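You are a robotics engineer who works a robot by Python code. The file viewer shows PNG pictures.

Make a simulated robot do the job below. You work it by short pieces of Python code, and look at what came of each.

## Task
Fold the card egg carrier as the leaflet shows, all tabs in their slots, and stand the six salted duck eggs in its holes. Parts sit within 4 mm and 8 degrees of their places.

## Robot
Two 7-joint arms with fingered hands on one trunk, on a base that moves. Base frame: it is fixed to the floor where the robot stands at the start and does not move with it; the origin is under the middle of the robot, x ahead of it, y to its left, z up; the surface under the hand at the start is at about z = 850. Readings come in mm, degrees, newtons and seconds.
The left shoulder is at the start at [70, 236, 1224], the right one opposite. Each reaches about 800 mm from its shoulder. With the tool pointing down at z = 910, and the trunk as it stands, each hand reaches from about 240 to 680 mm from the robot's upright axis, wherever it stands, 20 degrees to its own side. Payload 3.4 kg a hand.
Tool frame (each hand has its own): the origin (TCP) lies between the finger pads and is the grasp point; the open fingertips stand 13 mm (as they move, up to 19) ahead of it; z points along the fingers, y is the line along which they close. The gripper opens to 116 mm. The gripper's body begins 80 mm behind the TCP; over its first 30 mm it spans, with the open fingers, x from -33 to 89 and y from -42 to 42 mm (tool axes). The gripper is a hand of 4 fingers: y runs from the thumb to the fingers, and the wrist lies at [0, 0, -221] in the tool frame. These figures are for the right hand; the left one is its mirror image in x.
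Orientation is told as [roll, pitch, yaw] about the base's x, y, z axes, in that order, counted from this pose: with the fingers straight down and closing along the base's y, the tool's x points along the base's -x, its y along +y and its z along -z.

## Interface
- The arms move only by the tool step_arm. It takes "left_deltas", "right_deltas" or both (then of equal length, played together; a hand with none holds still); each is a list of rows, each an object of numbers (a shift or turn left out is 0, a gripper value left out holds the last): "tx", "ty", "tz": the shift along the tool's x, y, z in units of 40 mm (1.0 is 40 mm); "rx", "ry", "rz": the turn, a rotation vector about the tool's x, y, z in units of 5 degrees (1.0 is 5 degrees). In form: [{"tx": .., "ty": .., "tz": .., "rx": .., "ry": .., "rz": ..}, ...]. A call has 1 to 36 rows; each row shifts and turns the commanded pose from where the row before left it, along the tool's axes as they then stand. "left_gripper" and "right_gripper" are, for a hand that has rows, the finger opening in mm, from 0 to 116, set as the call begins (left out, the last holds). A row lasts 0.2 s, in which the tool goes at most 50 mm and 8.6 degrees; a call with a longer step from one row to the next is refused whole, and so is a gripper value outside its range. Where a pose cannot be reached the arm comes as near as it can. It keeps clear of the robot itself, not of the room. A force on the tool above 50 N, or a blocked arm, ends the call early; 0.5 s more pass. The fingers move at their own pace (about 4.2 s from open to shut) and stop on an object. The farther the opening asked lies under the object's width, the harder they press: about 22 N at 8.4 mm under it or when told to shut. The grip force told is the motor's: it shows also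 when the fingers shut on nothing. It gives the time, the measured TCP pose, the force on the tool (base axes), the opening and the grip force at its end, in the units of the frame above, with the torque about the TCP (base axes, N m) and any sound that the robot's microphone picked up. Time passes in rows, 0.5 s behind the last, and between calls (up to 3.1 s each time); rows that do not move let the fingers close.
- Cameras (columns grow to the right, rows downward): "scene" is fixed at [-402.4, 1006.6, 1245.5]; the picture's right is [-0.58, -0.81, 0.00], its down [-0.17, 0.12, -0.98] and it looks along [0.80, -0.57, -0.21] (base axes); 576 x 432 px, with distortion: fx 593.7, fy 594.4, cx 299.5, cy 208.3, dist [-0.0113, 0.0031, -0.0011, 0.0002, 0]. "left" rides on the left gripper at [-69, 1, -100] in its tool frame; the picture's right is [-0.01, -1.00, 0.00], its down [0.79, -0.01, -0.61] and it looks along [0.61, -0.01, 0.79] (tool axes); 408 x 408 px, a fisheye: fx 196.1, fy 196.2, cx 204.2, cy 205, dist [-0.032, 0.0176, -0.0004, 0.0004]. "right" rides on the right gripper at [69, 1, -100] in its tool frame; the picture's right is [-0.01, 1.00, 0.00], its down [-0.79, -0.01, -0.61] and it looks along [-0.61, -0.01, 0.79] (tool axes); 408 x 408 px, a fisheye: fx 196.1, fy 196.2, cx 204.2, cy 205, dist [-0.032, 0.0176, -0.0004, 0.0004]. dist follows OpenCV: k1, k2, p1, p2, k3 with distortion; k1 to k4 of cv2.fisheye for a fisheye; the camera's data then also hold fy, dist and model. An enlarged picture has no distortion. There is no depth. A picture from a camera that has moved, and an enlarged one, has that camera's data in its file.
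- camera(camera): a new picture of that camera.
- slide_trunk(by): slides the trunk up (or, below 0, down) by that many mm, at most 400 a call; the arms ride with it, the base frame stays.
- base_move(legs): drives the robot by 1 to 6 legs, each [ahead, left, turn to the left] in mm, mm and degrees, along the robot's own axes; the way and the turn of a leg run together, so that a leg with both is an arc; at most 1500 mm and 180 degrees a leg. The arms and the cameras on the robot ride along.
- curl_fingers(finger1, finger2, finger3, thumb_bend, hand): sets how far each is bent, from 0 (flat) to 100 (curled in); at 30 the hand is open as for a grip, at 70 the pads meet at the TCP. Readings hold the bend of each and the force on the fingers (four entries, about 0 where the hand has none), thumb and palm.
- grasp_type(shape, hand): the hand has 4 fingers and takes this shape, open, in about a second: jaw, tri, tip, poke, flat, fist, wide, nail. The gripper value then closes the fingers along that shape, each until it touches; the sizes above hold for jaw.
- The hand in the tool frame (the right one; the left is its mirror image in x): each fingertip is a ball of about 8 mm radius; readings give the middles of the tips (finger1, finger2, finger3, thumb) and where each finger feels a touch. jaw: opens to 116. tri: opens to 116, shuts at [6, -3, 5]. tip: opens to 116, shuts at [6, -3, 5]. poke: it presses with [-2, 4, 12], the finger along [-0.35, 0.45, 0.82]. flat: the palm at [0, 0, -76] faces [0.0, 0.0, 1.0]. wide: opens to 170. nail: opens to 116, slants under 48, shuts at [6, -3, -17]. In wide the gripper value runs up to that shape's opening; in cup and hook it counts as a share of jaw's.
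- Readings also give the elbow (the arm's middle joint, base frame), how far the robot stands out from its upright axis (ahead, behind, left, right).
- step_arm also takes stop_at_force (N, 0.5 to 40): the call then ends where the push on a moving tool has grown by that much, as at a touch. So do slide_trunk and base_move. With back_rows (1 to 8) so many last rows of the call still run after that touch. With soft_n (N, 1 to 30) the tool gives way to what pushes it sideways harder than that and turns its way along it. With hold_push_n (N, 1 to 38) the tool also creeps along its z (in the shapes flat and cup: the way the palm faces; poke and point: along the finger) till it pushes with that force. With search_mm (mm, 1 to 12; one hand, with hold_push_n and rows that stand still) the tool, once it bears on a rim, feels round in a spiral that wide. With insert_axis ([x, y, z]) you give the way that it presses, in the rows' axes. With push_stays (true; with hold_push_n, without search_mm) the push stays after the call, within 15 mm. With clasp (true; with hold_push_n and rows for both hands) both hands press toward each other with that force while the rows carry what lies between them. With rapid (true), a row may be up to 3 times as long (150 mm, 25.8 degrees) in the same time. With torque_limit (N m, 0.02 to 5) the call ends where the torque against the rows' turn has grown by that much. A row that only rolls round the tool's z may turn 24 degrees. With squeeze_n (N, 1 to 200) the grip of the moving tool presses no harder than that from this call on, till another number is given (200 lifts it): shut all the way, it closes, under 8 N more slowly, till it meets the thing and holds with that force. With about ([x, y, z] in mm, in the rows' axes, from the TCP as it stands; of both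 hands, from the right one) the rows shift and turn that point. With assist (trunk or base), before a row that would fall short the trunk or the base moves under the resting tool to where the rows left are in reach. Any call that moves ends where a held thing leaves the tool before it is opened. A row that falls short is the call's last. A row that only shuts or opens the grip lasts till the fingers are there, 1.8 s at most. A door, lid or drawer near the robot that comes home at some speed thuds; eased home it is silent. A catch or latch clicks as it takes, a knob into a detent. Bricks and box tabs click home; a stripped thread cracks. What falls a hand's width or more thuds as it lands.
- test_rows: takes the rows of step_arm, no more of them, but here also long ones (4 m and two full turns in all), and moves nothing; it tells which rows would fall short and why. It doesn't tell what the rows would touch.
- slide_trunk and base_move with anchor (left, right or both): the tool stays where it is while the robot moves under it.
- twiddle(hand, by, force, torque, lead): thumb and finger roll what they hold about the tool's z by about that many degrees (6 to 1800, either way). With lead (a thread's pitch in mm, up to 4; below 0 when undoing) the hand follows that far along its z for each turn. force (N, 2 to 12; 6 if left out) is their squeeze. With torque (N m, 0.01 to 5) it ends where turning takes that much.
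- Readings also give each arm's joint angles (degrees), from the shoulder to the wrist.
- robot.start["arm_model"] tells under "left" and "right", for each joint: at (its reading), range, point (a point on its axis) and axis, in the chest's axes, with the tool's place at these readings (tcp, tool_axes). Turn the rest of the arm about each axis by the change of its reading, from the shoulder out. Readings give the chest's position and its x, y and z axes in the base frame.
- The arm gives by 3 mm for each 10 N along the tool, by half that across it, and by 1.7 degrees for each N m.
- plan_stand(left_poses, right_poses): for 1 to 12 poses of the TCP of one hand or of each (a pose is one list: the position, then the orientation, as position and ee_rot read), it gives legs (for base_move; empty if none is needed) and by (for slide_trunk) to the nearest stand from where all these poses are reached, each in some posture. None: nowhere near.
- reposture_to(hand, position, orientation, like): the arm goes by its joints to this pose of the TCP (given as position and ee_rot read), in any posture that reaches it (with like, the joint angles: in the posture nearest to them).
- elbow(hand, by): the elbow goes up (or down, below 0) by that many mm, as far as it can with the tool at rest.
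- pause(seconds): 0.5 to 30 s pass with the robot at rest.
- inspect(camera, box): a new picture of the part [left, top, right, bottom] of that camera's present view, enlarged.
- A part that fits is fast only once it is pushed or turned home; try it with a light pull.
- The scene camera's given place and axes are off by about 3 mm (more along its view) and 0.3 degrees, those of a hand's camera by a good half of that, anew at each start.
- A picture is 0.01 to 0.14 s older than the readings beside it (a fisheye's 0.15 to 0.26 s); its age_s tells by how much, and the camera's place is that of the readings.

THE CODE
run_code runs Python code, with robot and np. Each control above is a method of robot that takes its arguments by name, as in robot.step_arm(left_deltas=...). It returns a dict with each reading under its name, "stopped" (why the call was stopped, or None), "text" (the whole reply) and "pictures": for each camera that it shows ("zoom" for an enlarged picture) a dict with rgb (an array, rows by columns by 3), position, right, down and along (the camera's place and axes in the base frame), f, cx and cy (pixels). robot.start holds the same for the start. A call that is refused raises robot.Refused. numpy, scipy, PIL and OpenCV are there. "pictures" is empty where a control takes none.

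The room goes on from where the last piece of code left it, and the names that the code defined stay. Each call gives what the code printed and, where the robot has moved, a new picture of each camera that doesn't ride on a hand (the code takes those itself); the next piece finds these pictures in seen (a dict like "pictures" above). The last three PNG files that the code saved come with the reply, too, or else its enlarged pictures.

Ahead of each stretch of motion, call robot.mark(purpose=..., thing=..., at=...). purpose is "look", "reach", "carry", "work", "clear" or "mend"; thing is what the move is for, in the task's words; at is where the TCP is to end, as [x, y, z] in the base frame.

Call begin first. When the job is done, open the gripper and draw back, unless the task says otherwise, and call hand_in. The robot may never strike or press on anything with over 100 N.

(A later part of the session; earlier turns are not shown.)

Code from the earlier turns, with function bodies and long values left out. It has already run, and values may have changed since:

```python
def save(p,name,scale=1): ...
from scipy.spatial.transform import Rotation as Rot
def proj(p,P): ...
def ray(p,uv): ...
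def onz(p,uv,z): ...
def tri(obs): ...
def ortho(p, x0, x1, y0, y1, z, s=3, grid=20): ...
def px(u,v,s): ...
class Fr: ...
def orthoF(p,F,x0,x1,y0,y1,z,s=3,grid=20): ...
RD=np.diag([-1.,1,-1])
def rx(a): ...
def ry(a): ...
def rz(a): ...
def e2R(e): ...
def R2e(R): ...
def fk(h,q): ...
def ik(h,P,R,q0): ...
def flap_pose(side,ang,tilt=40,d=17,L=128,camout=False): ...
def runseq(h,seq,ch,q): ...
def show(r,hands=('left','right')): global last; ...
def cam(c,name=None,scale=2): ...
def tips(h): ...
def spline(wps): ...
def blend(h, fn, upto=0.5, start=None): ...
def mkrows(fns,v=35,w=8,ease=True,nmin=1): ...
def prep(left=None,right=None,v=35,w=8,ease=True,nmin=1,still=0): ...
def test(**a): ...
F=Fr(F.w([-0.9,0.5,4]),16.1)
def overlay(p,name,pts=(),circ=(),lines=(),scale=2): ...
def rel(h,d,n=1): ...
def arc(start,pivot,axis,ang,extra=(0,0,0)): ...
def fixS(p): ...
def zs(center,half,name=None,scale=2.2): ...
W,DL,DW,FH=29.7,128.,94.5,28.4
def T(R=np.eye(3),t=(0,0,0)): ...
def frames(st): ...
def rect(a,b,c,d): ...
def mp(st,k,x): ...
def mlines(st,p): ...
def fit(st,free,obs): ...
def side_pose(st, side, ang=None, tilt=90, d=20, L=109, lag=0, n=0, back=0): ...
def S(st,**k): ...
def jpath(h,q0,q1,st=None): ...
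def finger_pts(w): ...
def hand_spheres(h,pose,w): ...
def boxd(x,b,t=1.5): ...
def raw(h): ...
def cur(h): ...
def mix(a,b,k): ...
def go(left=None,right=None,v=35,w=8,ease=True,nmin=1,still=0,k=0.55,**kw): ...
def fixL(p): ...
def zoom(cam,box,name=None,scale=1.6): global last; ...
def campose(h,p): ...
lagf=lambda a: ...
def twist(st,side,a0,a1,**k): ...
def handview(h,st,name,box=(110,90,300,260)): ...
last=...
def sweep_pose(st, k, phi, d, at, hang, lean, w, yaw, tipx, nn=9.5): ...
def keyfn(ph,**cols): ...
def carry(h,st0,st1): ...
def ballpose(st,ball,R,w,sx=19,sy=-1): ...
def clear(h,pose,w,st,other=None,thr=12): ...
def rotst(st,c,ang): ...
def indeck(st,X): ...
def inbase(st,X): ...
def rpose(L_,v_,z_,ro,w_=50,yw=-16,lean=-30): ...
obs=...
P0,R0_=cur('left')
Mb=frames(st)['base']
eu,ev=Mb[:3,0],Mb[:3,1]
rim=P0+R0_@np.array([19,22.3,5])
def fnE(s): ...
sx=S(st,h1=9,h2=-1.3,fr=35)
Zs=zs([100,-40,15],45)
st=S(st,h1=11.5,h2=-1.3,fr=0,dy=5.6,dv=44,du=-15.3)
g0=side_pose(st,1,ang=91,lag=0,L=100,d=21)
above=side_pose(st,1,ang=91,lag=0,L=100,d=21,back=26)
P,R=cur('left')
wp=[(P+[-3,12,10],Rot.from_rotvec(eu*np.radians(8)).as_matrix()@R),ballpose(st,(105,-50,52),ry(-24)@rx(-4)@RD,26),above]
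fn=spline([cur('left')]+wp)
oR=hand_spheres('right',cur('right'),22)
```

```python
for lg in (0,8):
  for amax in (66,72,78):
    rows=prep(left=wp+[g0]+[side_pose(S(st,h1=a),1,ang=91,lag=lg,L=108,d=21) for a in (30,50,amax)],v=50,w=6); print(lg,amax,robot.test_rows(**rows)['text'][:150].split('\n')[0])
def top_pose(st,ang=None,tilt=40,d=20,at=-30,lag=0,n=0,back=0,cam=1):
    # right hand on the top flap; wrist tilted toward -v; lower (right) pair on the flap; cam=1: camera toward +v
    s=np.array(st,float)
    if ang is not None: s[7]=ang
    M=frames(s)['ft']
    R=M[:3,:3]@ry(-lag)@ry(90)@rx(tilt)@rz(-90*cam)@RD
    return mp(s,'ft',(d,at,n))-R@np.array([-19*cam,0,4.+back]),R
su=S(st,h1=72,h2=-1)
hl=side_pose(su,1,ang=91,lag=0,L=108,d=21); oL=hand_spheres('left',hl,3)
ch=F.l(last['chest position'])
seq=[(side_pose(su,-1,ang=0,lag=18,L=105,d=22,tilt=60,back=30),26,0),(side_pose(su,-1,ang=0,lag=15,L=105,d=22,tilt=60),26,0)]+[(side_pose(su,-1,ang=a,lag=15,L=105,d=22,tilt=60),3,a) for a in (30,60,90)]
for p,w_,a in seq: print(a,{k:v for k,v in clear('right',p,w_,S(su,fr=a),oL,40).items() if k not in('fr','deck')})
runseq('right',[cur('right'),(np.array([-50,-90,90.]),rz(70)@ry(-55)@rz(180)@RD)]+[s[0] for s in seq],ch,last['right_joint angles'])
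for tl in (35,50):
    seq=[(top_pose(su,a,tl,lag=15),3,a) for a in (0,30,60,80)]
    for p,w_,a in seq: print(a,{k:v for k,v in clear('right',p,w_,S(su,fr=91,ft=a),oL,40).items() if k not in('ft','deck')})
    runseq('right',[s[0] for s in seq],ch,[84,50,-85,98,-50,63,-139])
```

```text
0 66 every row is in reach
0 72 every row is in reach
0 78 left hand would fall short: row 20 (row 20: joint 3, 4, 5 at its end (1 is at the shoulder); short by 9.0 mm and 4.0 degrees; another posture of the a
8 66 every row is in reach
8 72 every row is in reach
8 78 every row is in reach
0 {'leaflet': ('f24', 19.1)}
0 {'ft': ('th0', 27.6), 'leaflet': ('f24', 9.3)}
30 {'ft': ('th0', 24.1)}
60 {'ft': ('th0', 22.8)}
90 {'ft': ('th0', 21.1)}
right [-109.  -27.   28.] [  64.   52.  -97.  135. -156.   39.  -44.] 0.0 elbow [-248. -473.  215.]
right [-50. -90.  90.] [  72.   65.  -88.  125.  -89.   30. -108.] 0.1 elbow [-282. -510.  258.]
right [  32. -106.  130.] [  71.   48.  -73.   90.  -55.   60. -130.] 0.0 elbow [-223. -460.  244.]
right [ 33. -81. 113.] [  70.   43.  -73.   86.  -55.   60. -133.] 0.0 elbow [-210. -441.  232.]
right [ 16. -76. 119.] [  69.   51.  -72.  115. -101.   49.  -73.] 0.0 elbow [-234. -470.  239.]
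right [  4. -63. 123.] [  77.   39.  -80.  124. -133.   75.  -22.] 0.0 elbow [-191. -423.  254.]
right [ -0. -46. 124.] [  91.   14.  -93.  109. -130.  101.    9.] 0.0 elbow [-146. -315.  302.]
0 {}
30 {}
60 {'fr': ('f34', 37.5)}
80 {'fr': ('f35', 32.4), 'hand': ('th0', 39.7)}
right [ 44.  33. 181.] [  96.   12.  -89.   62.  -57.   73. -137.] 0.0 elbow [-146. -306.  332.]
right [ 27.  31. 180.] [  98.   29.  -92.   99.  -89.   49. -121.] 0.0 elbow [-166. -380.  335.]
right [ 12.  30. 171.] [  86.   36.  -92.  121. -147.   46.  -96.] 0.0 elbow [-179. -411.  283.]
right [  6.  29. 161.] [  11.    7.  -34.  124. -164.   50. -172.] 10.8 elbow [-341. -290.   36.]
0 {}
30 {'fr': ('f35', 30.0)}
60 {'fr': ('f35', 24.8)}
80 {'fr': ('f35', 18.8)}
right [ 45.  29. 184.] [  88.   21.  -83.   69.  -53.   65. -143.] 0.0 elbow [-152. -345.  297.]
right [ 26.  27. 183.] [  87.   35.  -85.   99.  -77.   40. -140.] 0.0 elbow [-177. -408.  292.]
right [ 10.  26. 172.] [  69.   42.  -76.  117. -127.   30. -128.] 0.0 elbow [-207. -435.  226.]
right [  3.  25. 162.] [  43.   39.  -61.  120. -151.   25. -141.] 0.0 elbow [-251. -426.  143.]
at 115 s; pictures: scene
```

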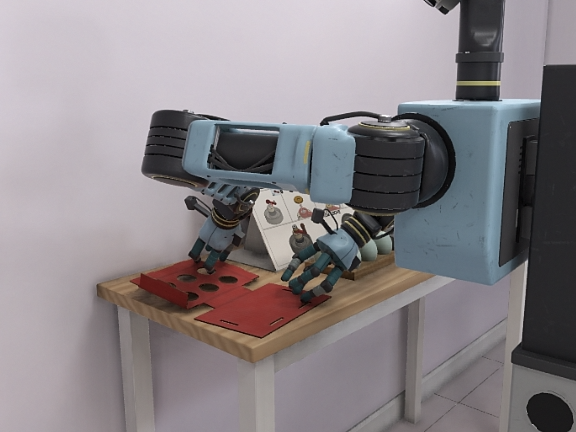

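```python
above=side_pose(st,1,ang=91,lag=4,L=106,d=21,back=27)
wp=[(P+[-3,12,10],Rot.from_rotvec(eu*np.radians(8)).as_matrix()@R),ballpose(st,(108,-40,56),ry(-24)@rx(-4)@RD,26),above]
robot.mark(purpose='reach',thing='card egg carrier (left flap, to hold the deck up)',at=F.w(side_pose(st,1,ang=91,lag=4,L=106,d=21)[0]).tolist())
r=go(left=wp,v=24,w=6)
ZL9=handview('left',st,'b.png',box=(100,80,310,270))
Zs=zs([20,40,10],105); overlay(Zs,'a.png',lines=mlines(st,Zs),scale=2.2)
```

```text
t 117.5 stopped None {}
  left card pos [ 80.  144.   69.5] rot [  4.9 -10.4   5.6] F [0.04 0.51 0.  ] M [0.   0.01 0.03] w 25.5 g 0.1 q [ 105.   32. -113.   85.  -87.   74.  -33.] ff [0.0, 0.0, 0.1, 0.1, 0.1, 0.0]
  right card pos [-108.9  -27.4   27.7] rot [   0.2   52.4 -121.4] F [ 3.31 -3.66 29.9 ] M [-0.09  0.15 -0.01] w 22.7 g 0.0 q [  74.   52. -106.  136. -160.   38.  -35.] ff [0.0, 9.9, 19.1, 0.0, 0.1, 0.0]
    left aim [ 80.8 145.3  70.9] off [-0.8 -1.3 -1.4]
    right_still pressing with 30
    right_touch [None, [-23.1, 23.5, 14.4], [-23.4, -22.0, 14.7], None]
campose [ 81.  144.1  69.6]
at 117 s; pictures: scene, b.png, a.png
```

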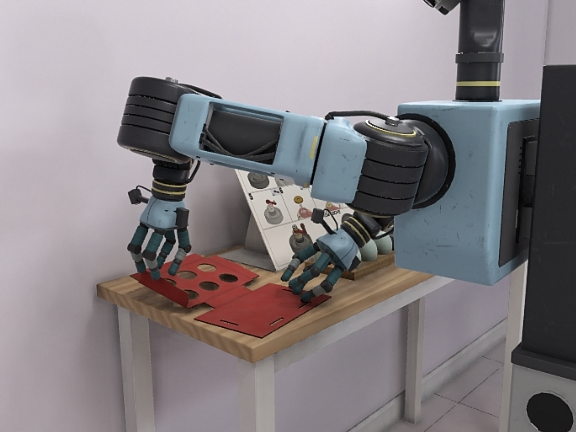

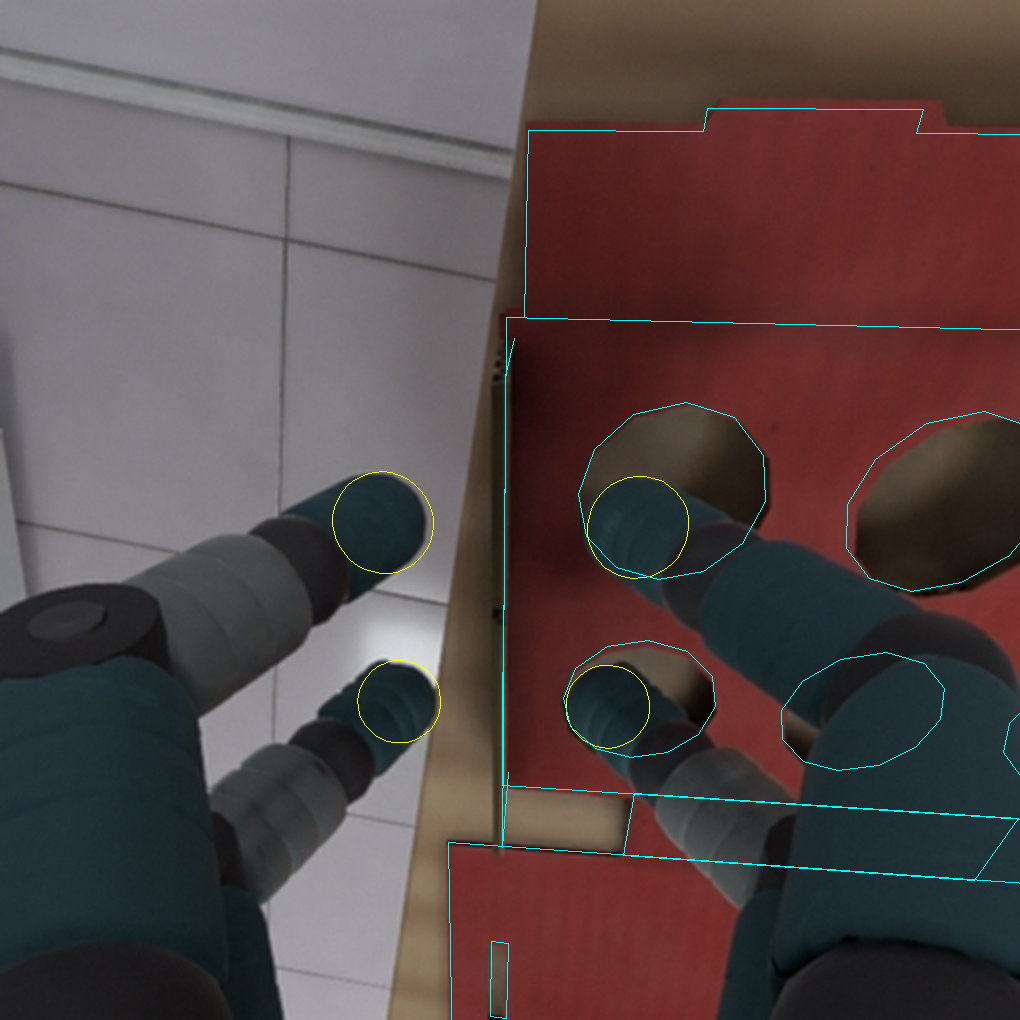

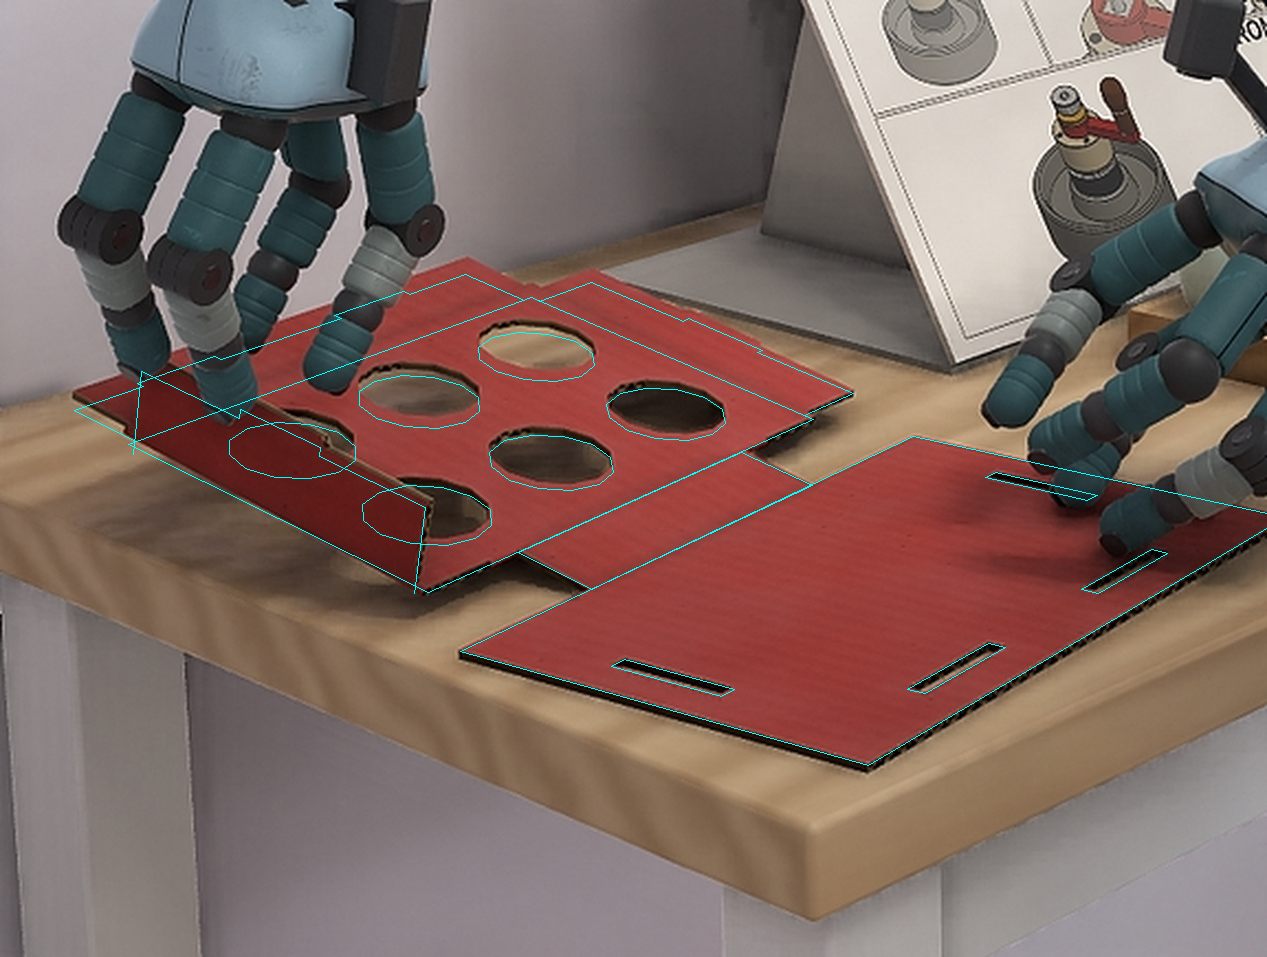

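```python
st=S(st,h1=13,dy=5.8)
GL=lambda s_:side_pose(s_,1,ang=91,lag=4,L=106,d=20)
r=go(left=[GL(st)],v=9,nmin=5)
r=go(left=[GL(st)],still=3,left_gripper=0,squeeze_n=20)
su=S(st,h1=75,h2=0)
robot.mark(purpose='work',thing='card egg carrier (raise the back wall and deck)',at=F.w(GL(su)[0]).tolist())
fnU=blend('left',lambda s:GL(st+(su-st)*s))
r=test(left=fnU,w=6)
if 'every row' in r['text']:
    r=go(left=fnU,w=6,still=2)
ZL9=handview('left',su,'b.png',box=(100,80,310,270))
Zs=zs([-10,40,80],115); overlay(Zs,'a.png',lines=mlines(su,Zs),scale=2.2)
```

```text
t 118.8 stopped None {}
  left card pos [ 85.1 149.3  47.7] rot [  5.  -11.3   5.9] F [ 0.7   0.63 -0.1 ] M [-0.01 -0.02  0.  ] w 25.5 g 0.0 q [ 103.   32. -115.   84.  -90.   72.  -32.] ff [0.1, 0.0, 0.0, 0.0, 0.0, 0.0]
  right card pos [-108.9  -27.4   27.6] rot [   0.    52.3 -121.6] F [ 3.95 -3.64 28.2 ] M [-0.03  0.2   0.05] w 22.4 g 0.0 q [  74.   52. -106.  136. -159.   38.  -36.] ff [0.1, 8.3, 20.6, 0.0, 0.0, 0.1]
    left aim [ 83.9 148.4  46.3] off [1.1 1.  1.4]
    right_still pressing with 30
    right_touch [None, [-23.0, 23.1, 13.8], [-23.9, -21.6, 13.6], None]
t 120.1 stopped None {}
  left card pos [ 83.1 148.3  45.9] rot [  5.4 -11.7   5.9] F [ 0.69  0.22 -0.3 ] M [-0.01  0.01 -0.01] w 0.2 g 20.3 q [ 103.   32. -115.   85.  -90.   72.  -31.] ff [3.5, 4.6, 4.2, 0.1, 3.7, 0.0]
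  right card pos [-108.5  -27.9   27.2] rot [   0.2   52.3 -121.4] F [ 4.1  -2.74 30.1 ] M [-0.07  0.09  0.04] w 22.6 g 0.0 q [  74.   52. -106.  136. -160.   38.  -35.] ff [0.0, 10.6, 18.7, 0.0, 0.0, 0.0]
    left aim [ 83.9 148.4  46.3] off [-0.8 -0.  -0.4]
    left_mean force [ 0.18  0.09 -0.12]
    left_touch [[-19.9, 1.0, 5.0], [18.9, 0.6, 5.6], [19.0, -2.7, 5.9], [-18.5, -3.0, 5.3]]
    right_mean force [ 4.14 -3.48 28.47]
    right_still pressing with 30
    right_touch [None, [-23.2, 22.8, 14.3], [-22.9, -22.9, 13.8], None]
[13] every row is in reach
left fingertips at the last pose, as now bent (base frame): [[514.0, 587.0, 987.0], [506.0, 583.0, 950.0], [512.0, 572.0, 950.0], [519.0, 575.0, 987.0]]
t 123.7 stopped None {}
  left card pos [-18.8 138.5 116.7] rot [  3.9 -75.1   6.6] F [ 1.48  3.32 -2.4 ] M [ 0.02 -0.1   0.03] w 0.7 g 20.3 q [ 118.   24. -145.  141. -164.  100.   52.] ff [18.9, 19.4, 18.3, 0.0, 17.4, 0.0]
  right card pos [-108.8  -25.5   28.7] rot [  -0.1   52.2 -121.6] F [ 0.75 -2.82 28.1 ] M [-0.04  0.2   0.02] w 21.6 g 0.0 q [  74.   52. -106.  136. -160.   38.  -35.] ff [0.1, 10.1, 18.6, 0.0, 0.0, 0.0]
    left aim [-17.8 138.  117.4] off [-1.   0.5 -0.7]
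    left_mean force [ 1.12  2.36 -4.04]
    left_touch [[-19.3, -0.2, 4.3], [18.9, 0.2, 5.3], [19.3, -2.9, 5.1], [-19.3, -2.8, 4.1]]
    right_mean force [ 1.69 -2.63 30.85]
    right_still pressing with 30
    right_touch [None, [-23.8, 20.5, 13.7], [-23.0, -22.3, 14.1], None]
campose [-18.  139.9 116.9]
at 124 s; pictures: scene, b.png, a.png
```

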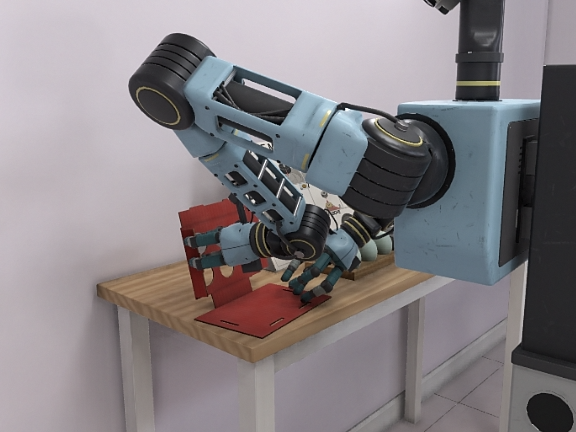

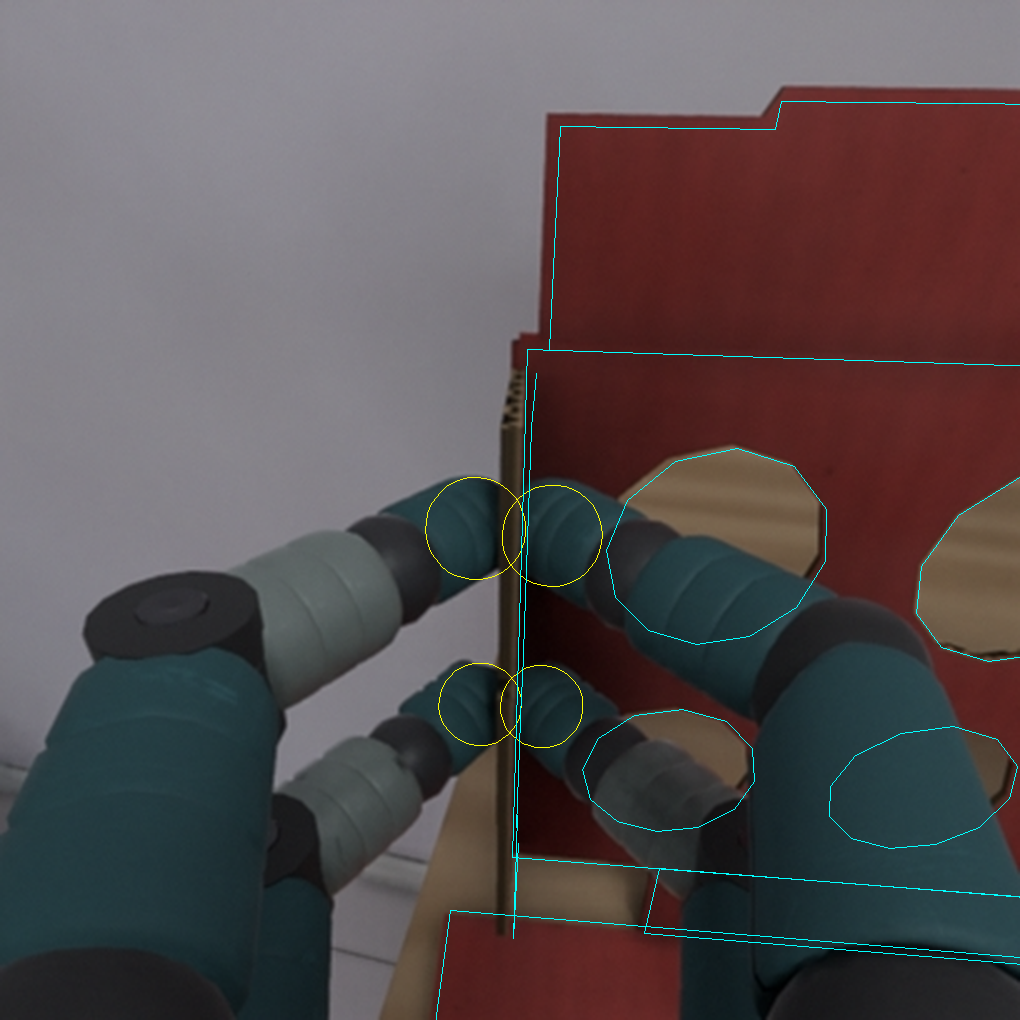

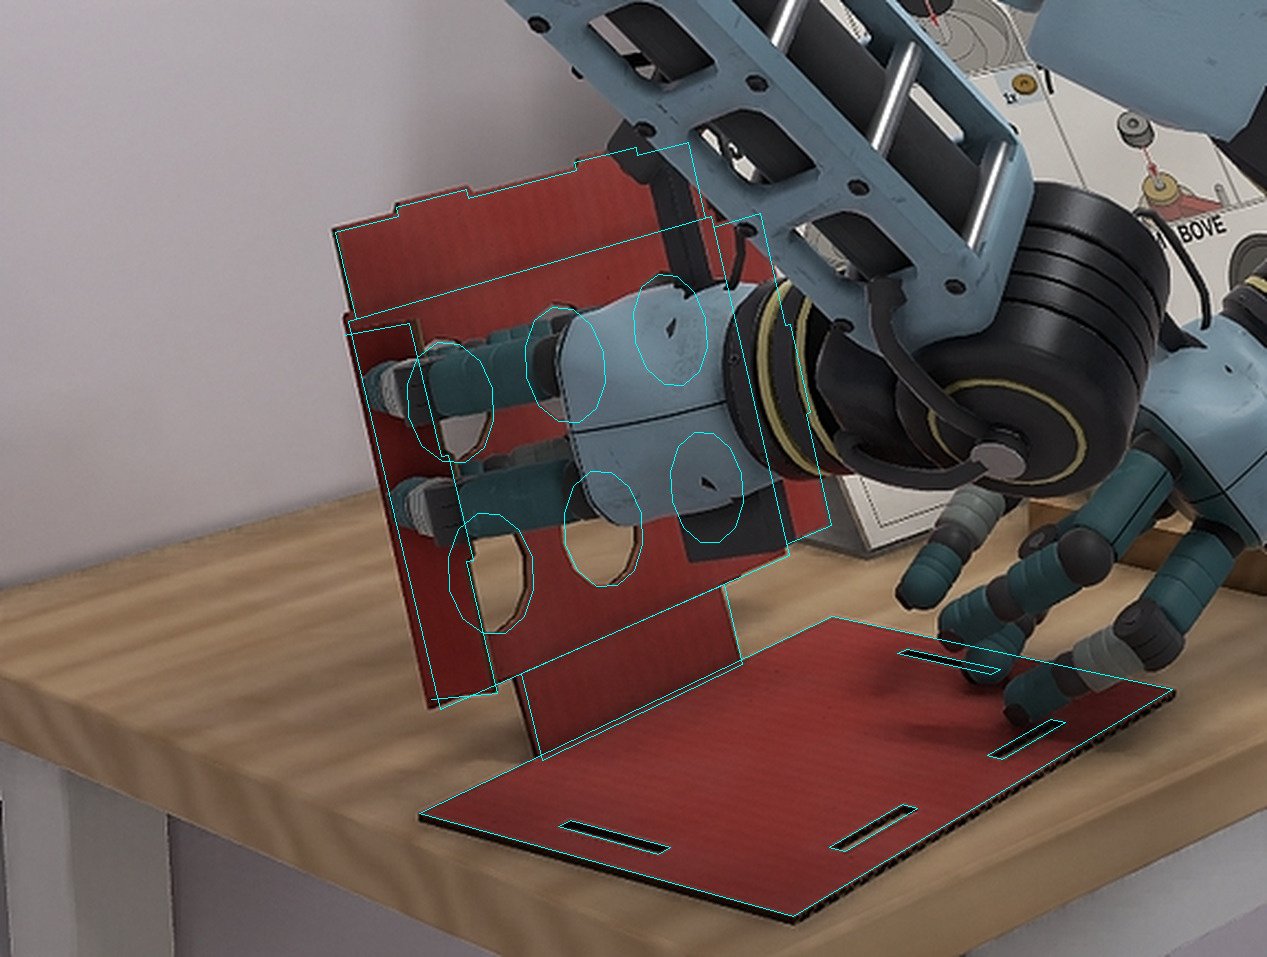

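```python
st=su.copy(); oL=hand_spheres('left',cur('left'),3)
GR=lambda a,lag=15,**k:side_pose(st,-1,ang=a,lag=lag,**{**dict(L=100,d=21,tilt=60),**k})
P,R=cur('right')
wp=[(P+[0,-8,22],R),(np.array([-45,-95,95.]),rz(72)@ry(-56)@rz(178)@RD),GR(0,20,back=34)]
fn=spline([cur('right')]+wp)
for s in np.linspace(0,1,12): print(round(s,2),fn(s)[0].round(),clear('right',fn(s),23,st,oL,20))
r=test(right=wp,v=24,w=6)
r2=test(right=wp+[GR(0)]+[GR(a) for a in (30,60,90)]+[GR(50),GR(10)],v=80,w=12)
if 'every row' in r['text']:
    robot.mark(purpose='reach',thing='card egg carrier (right flap)',at=F.w(GR(0)[0]).tolist())
    r=go(right=wp,v=24,w=6,still=1)
    ZR9=handview('right',st,'b.png',box=(100,80,310,270))
    L10=cam('left'); overlay(L10,'c.png',lines=[np.linspace(a,b,8) for l in mlines(st,L10) for a,b in zip(l[:-1],l[1:])],scale=2.5)
    Zs=zs([-10,20,80],115); overlay(Zs,'a.png',lines=mlines(st,Zs),scale=2.2)
```

```text
0.0 [-109.  -27.   28.] {'base': ('f30', 1.7), 'table': ('f30', 4.7)}
0.09 [-109.  -31.   41.] {'base': ('f30', 15.1), 'table': ('f30', 18.1)}
0.18 [-108.  -37.   53.] {}
0.27 [-102.  -47.   62.] {}
0.36 [-90. -62.  71.] {}
0.45 [-74. -76.  80.] {}
0.55 [-58. -89.  88.] {}
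0.64 [-43. -96.  96.] {}
0.73 [ -28. -101.  105.] {}
0.82 [ -13. -105.  113.] {'fr': ('f10', 16.8)}
0.91 [   4. -107.  122.] {'fr': ('f10', 13.2)}
1.0 [  21. -109.  130.] {'fr': ('f10', 16.2)}
[10] every row is in reach
right fingertips at the last pose, as now bent (base frame): [[636.0, 369.0, 979.0], [627.0, 346.0, 949.0], [590.0, 346.0, 958.0], [597.0, 368.0, 988.0]]
[19] every row is in reach
right fingertips at the last pose, as now bent (base frame): [[627.0, 394.0, 961.0], [616.0, 372.0, 932.0], [579.0, 374.0, 941.0], [588.0, 397.0, 970.0]]
t 126.8 stopped None {}
  left card pos [-17.7 138.4 118. ] rot [  4.2 -74.7   6.3] F [-0.45 -0.49  0.8 ] M [-0.04  0.08 -0.02] w 0.7 g 20.0 q [ 118.   24. -145.  142. -164.  100.   52.] ff [17.8, 19.7, 20.6, 0.0, 17.0, 0.0]
  right card pos [  21.3 -106.6  117.9] rot [ -23.8   52.  -124.4] F [-0.47  0.55 -0.3 ] M [-0.01 -0.01 -0.01] w 22.6 g 0.1 q [  94.   55. -104.   99.  -38.   43. -141.] ff [0.0, 0.0, 0.1, 0.0, 0.0, 0.0]
    right aim [  20.5 -108.5  130. ] off [  0.8   1.9 -12.1]
    left_touch [[-19.2, 1.2, 3.8], [18.7, 0.0, 3.6], [19.4, -3.9, 4.7], [-19.0, -3.3, 4.1]]
campose [  22.6 -105.8  117.8]
at 127 s; pictures: scene, b.png, c.png, a.png
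```

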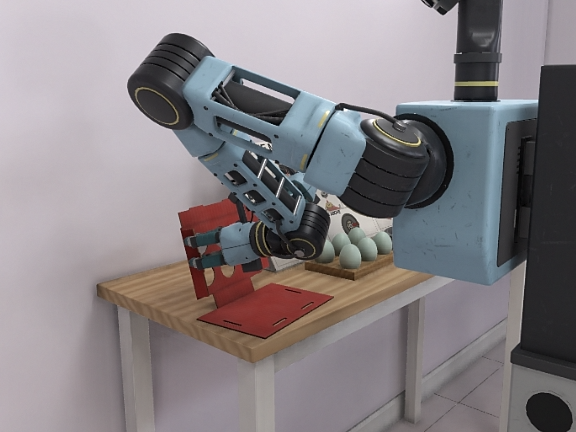

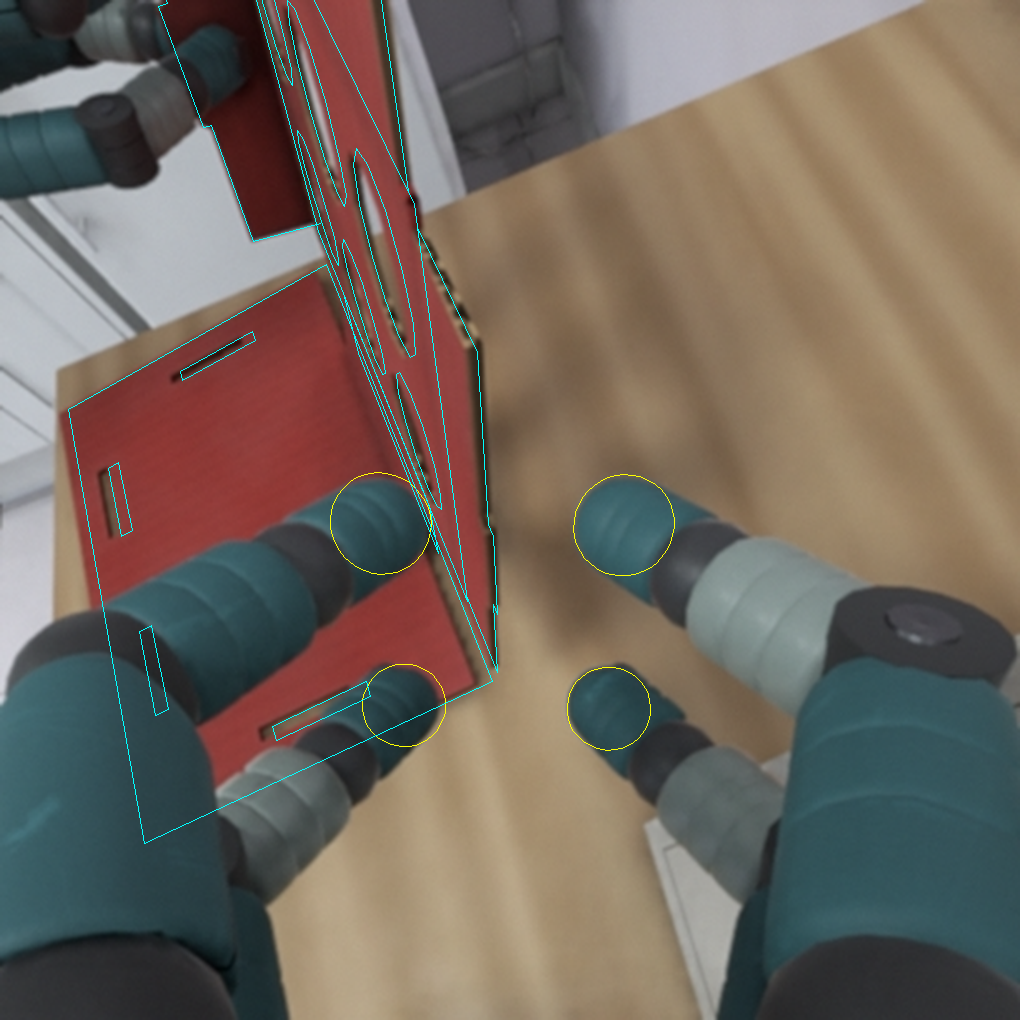

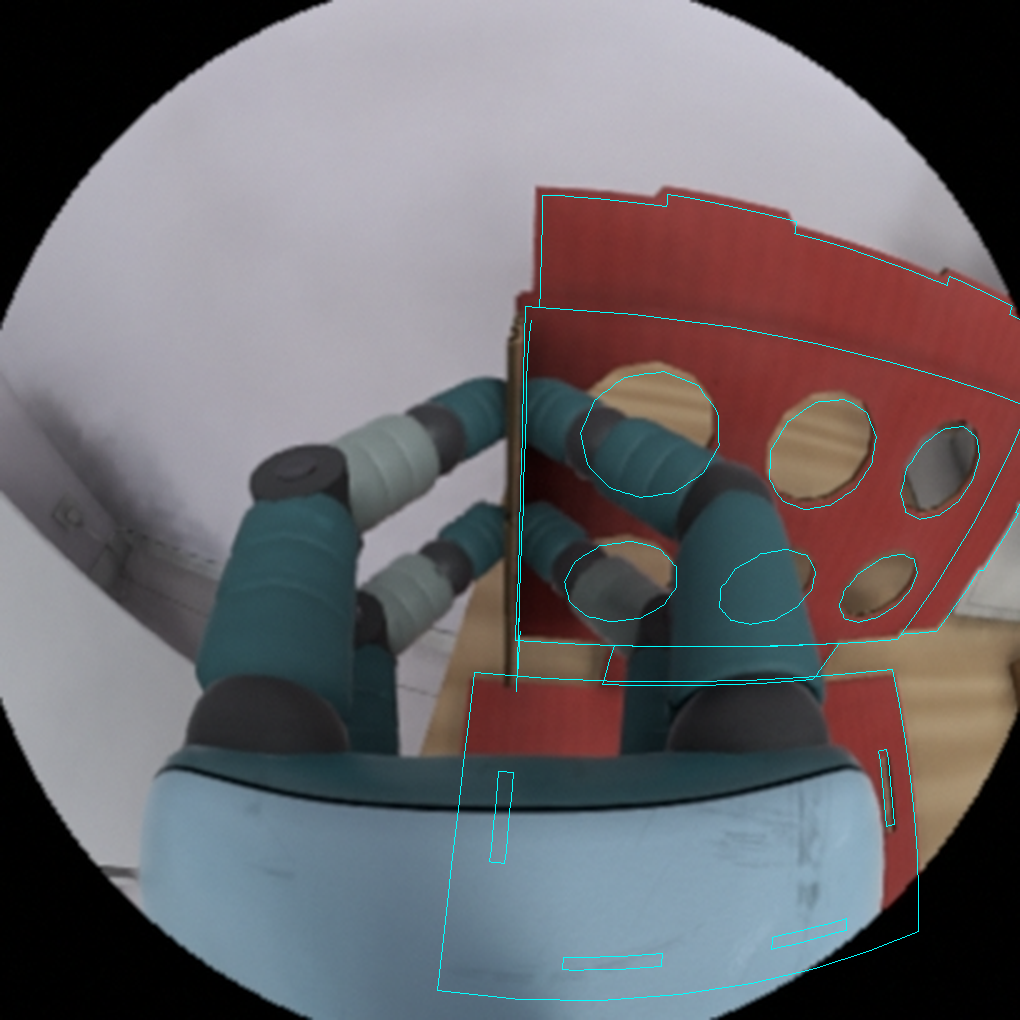

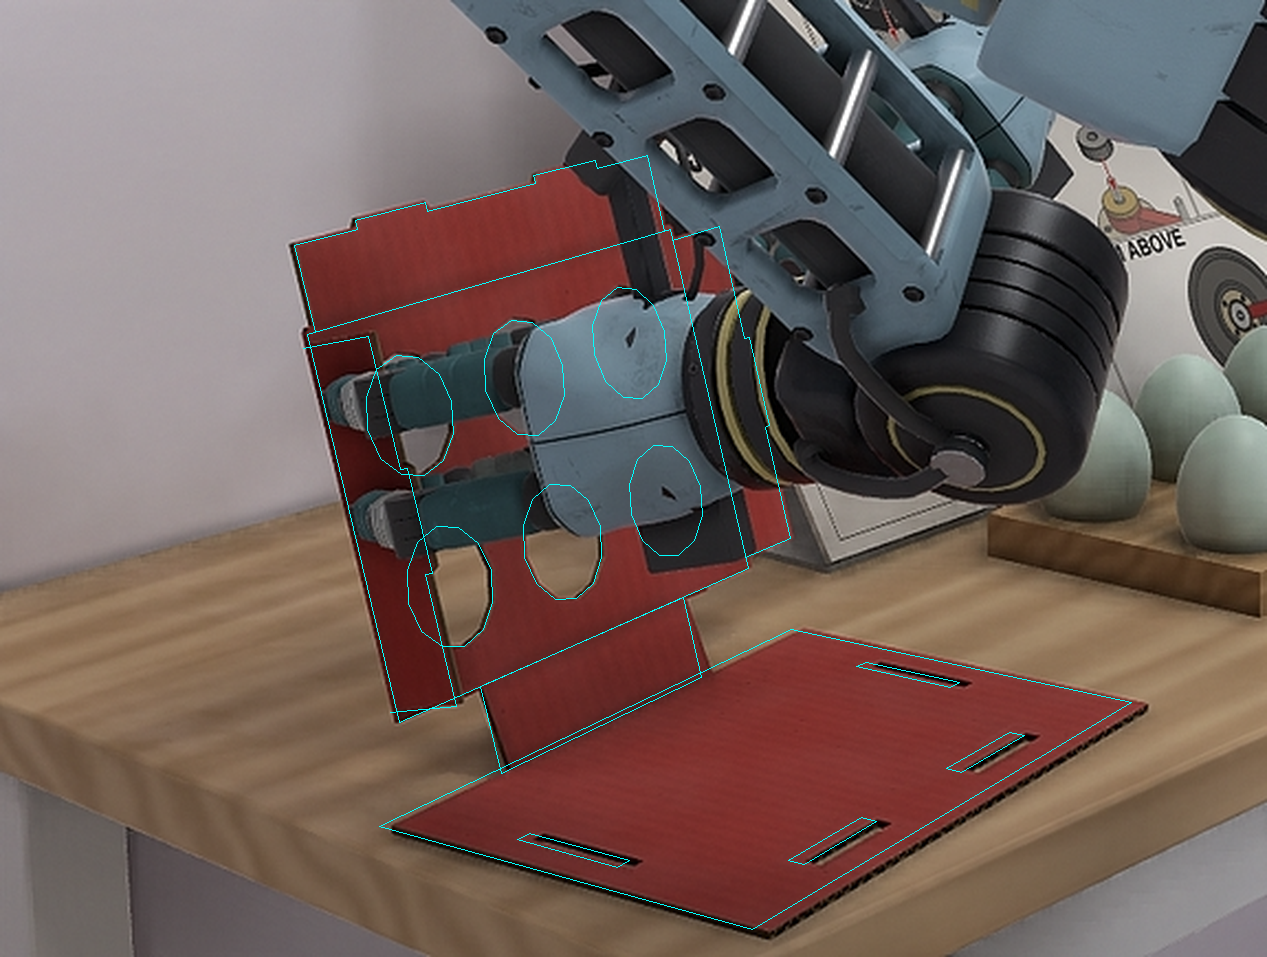

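```python
r=go(right=[GR(0,n=0.5)],v=9,nmin=5)
r=go(right=[GR(0,n=0.5)],still=4,right_gripper=0,squeeze_n=24)
print(indeck(st,tips('right')))
ZR9=handview('right',st,'a.png',box=(100,80,310,270))
robot.mark(purpose='work',thing='card egg carrier (fold and crease the right flap)',at=F.w(GR(90)[0]).tolist())
if last['right_finger forces'][0]>10:
    r=go(right=blend('right',lambda s:GR(45*s,15+3*s,n=.5)),w=5.5,still=2)
    ZR9=handview('right',S(st,fr=45),'b.png',box=(100,80,310,270))
    Zs=zs([-10,20,80],115); overlay(Zs,'c.png',lines=mlines(S(st,fr=45),Zs),scale=2.2)
```

```text
t 128.2 stopped None {}
  left card pos [-17.7 138.5 117.9] rot [  4.2 -74.7   6.5] F [-0.19  0.78 -0.1 ] M [-0.02  0.09  0.01] w 0.7 g 19.7 q [ 118.   24. -145.  142. -164.  100.   52.] ff [17.7, 19.8, 20.5, 0.0, 16.9, 0.1]
  right card pos [ 23.4 -80.9 114.6] rot [ -25.    53.7 -120. ] F [-0.06 -0.19 -0.7 ] M [-0.04 -0.05  0.01] w 22.6 g 0.1 q [  90.   49. -101.   93.  -35.   46. -146.] ff [0.0, 0.1, 0.0, 0.1, 0.1, 0.1]
    right aim [ 23.6 -80.7 110.8] off [-0.2 -0.2  3.8]
    left_touch [[-18.7, -0.1, 3.7], [18.6, 0.0, 4.1], [19.4, -3.4, 5.2], [-19.5, -2.6, 4.7]]
t 129.7 stopped None {}
  left card pos [-17.7 138.3 118. ] rot [  4.1 -74.6   6.6] F [ 0.58 -0.17  1.1 ] M [-0.07  0.09  0.  ] w 0.7 g 20.5 q [ 118.   24. -145.  142. -164.  100.   52.] ff [17.7, 19.7, 20.9, 0.0, 17.0, 0.1]
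  right card pos [ 22.8 -80.3 110.7] rot [ -24.6   53.1 -119.7] F [-0.3  0.4 -0.5] M [-0.   -0.01  0.05] w 0.0 g 21.5 q [  90.   49. -102.   93.  -36.   46. -146.] ff [7.1, 0.0, 0.1, 0.0, 7.3, 0.0]
    right aim [ 23.6 -80.7 110.8] off [-0.8  0.4 -0.1]
    left_mean force [0.05 0.21 0.12]
    left_touch [[-18.8, 0.6, 3.5], [19.5, 0.4, 4.3], [18.4, -3.0, 5.2], [-18.9, -2.9, 3.4]]
    right_mean force [ 0.16 -0.13  0.04]
    right_touch [[17.5, 2.3, 2.8], None, None, [19.1, -2.6, 5.0]]
[[ 100.2 -117.5   -5.6]
 [  65.9 -135.4   -0.1]
 [  65.8 -131.2   10.7]
 [  99.5 -112.3    8.2]]
campose [ 23.5 -80.5 110.6]
at 130 s; pictures: scene, a.png
```

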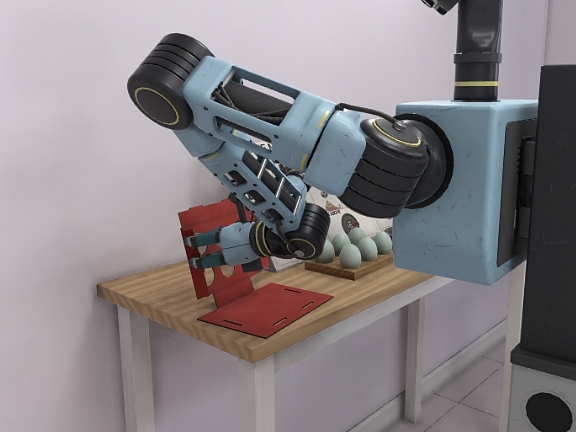

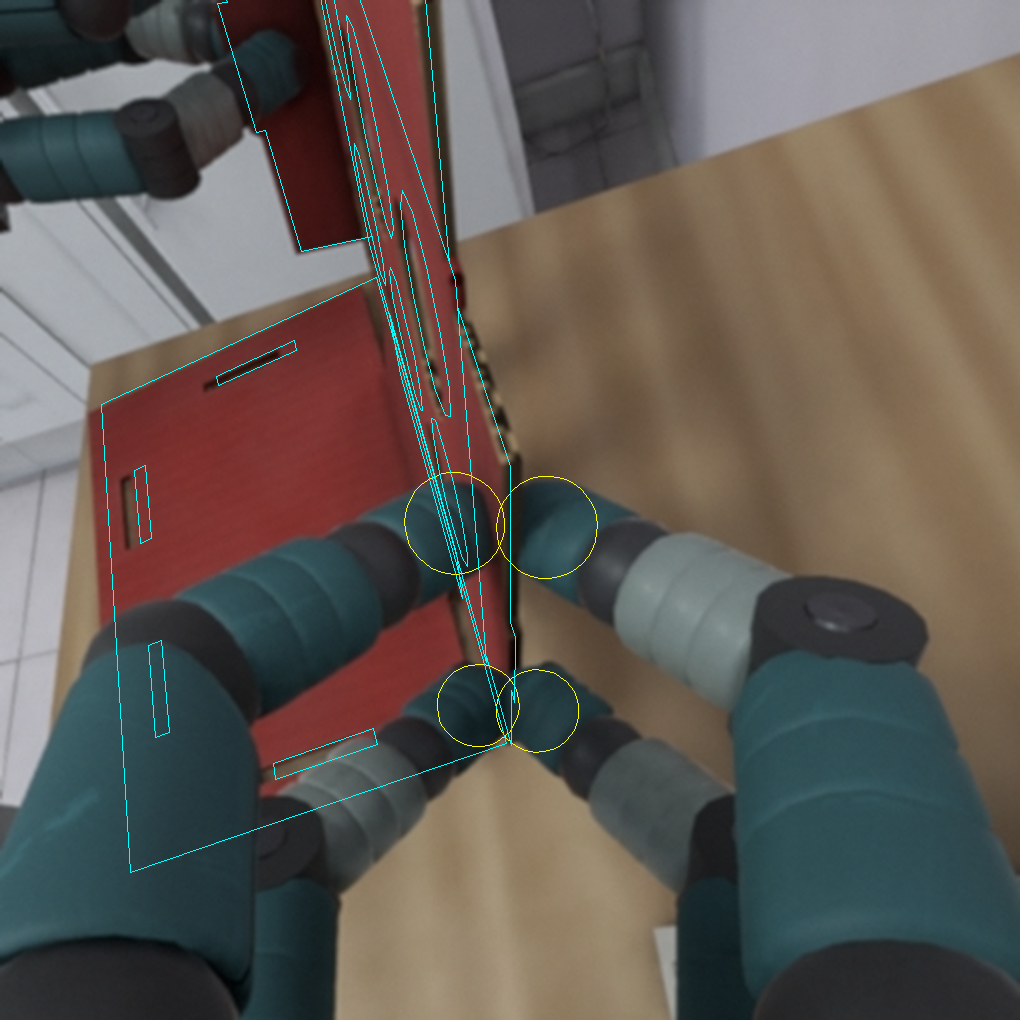

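```python
r=go(right=blend('right',lambda s:GR(45*s,15+7*s,n=.5)),w=5,still=2)
ZR9=handview('right',S(st,fr=45),'b.png',box=(100,80,310,270))
Zs=zs([-10,20,80],115); overlay(Zs,'c.png',lines=mlines(S(st,fr=45),Zs),scale=2.2)
```

```text
t 133.2 stopped None {}
  left card pos [-17.6 138.7 118. ] rot [  4.2 -74.6   6.3] F [1.11 0.62 1.3 ] M [0.02 0.13 0.03] w 0.7 g 20.4 q [ 118.   24. -145.  142. -164.  100.   52.] ff [17.6, 20.6, 20.9, 0.1, 16.9, 0.0]
  right card pos [ -0.6 -70.3 116.6] rot [  -8.5   46.  -158. ] F [-1.65  0.06 -0.2 ] M [-0.07 -0.01  0.13] w 0.4 g 22.3 q [ 114.   43. -120.  130. -134.   46.   -6.] ff [20.9, 0.0, 0.1, 0.0, 22.6, 0.0]
    right aim [ -0.2 -69.1 116.8] off [-0.4 -1.2 -0.2]
    left_mean force [0.86 0.85 0.59]
    left_touch [[-18.5, 0.6, 4.0], [18.8, -0.5, 3.5], [18.8, -2.5, 4.7], [-18.9, -3.1, 4.6]]
    right_mean force [-0.94 -0.92 -0.55]
    right_touch [[16.6, 3.3, 2.2], None, None, [18.7, -2.2, 5.3]]
campose [ -0.5 -70.1 115.5]
at 133 s; pictures: scene, b.png, c.png
```

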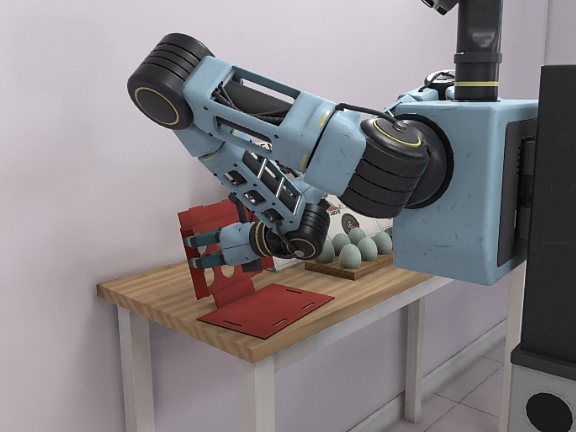

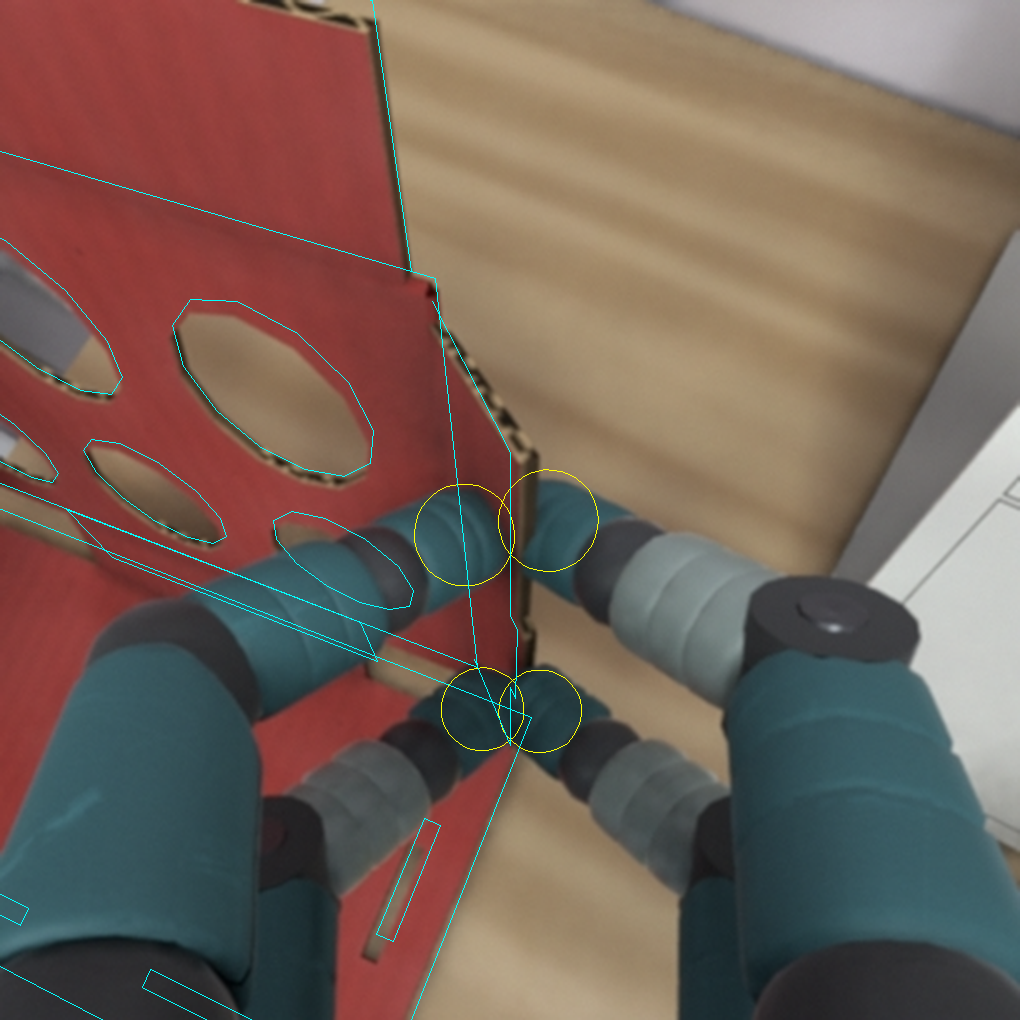

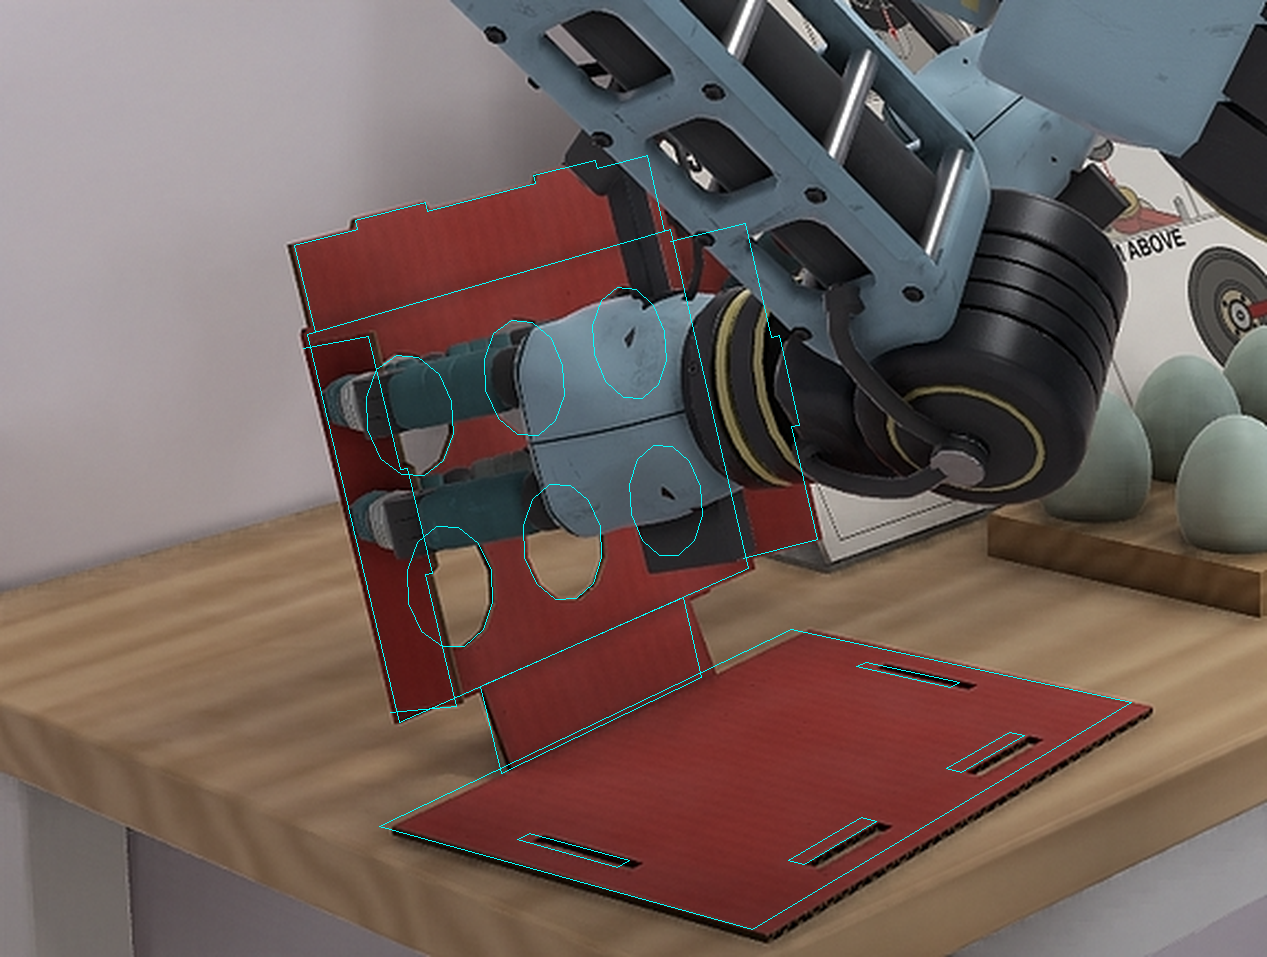

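```python
fn=blend('right',lambda s:GR(45+47*s,22+2*s,n=.5))
print(clear('right',fn(1),3,S(st,fr=92),oL,60))
r=test(right=fn,w=6)
if 'every row' in r['text']:
    r=go(right=fn,w=6,still=2)
    ZR9=handview('right',S(st,fr=92),'b.png',box=(100,80,310,270))
```

```text
{'deck': ('th0', 6.5), 'fr': ('f10', -1.0), 'ft': ('th2', 20.5), 'hand': ('wrist', 45.1)}
[10] every row is in reach
right fingertips at the last pose, as now bent (base frame): [[585.0, 400.0, 981.0], [558.0, 399.0, 954.0], [558.0, 409.0, 953.0], [583.0, 413.0, 980.0]]
t 136.1 stopped None {}
  left card pos [-17.1 139.6 117. ] rot [  4.1 -74.7   6.5] F [-0.11  1.07 -0.8 ] M [-0.02  0.11  0.02] w 0.6 g 20.2 q [ 118.   24. -145.  142. -164.  100.   52.] ff [16.9, 20.4, 20.8, 0.0, 15.9, 0.0]
  right card pos [ -8.7 -42.4 118.9] rot [  9.6  46.3 167.7] F [-0.   -1.46  1.8 ] M [ 0.04 -0.04  0.01] w 0.1 g 21.7 q [ 110.    3. -110.  106. -114.   95.   30.] ff [21.9, 0.1, 0.0, 0.0, 21.0, 0.0]
    right aim [ -8.1 -43.3 118.3] off [-0.6  0.9  0.6]
    left_mean force [ 0.18  0.75 -0.58]
    left_touch [[-19.2, 0.2, 3.9], [19.4, -0.2, 4.2], [19.4, -2.8, 5.4], [-19.1, -3.5, 3.9]]
    right_mean force [ 0.28 -1.08  1.72]
    right_touch [[17.6, 3.0, 2.9], None, None, [19.0, -2.3, 5.3]]
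campose [ -8.9 -41.4 116.3]
at 136 s; pictures: scene, b.png
```

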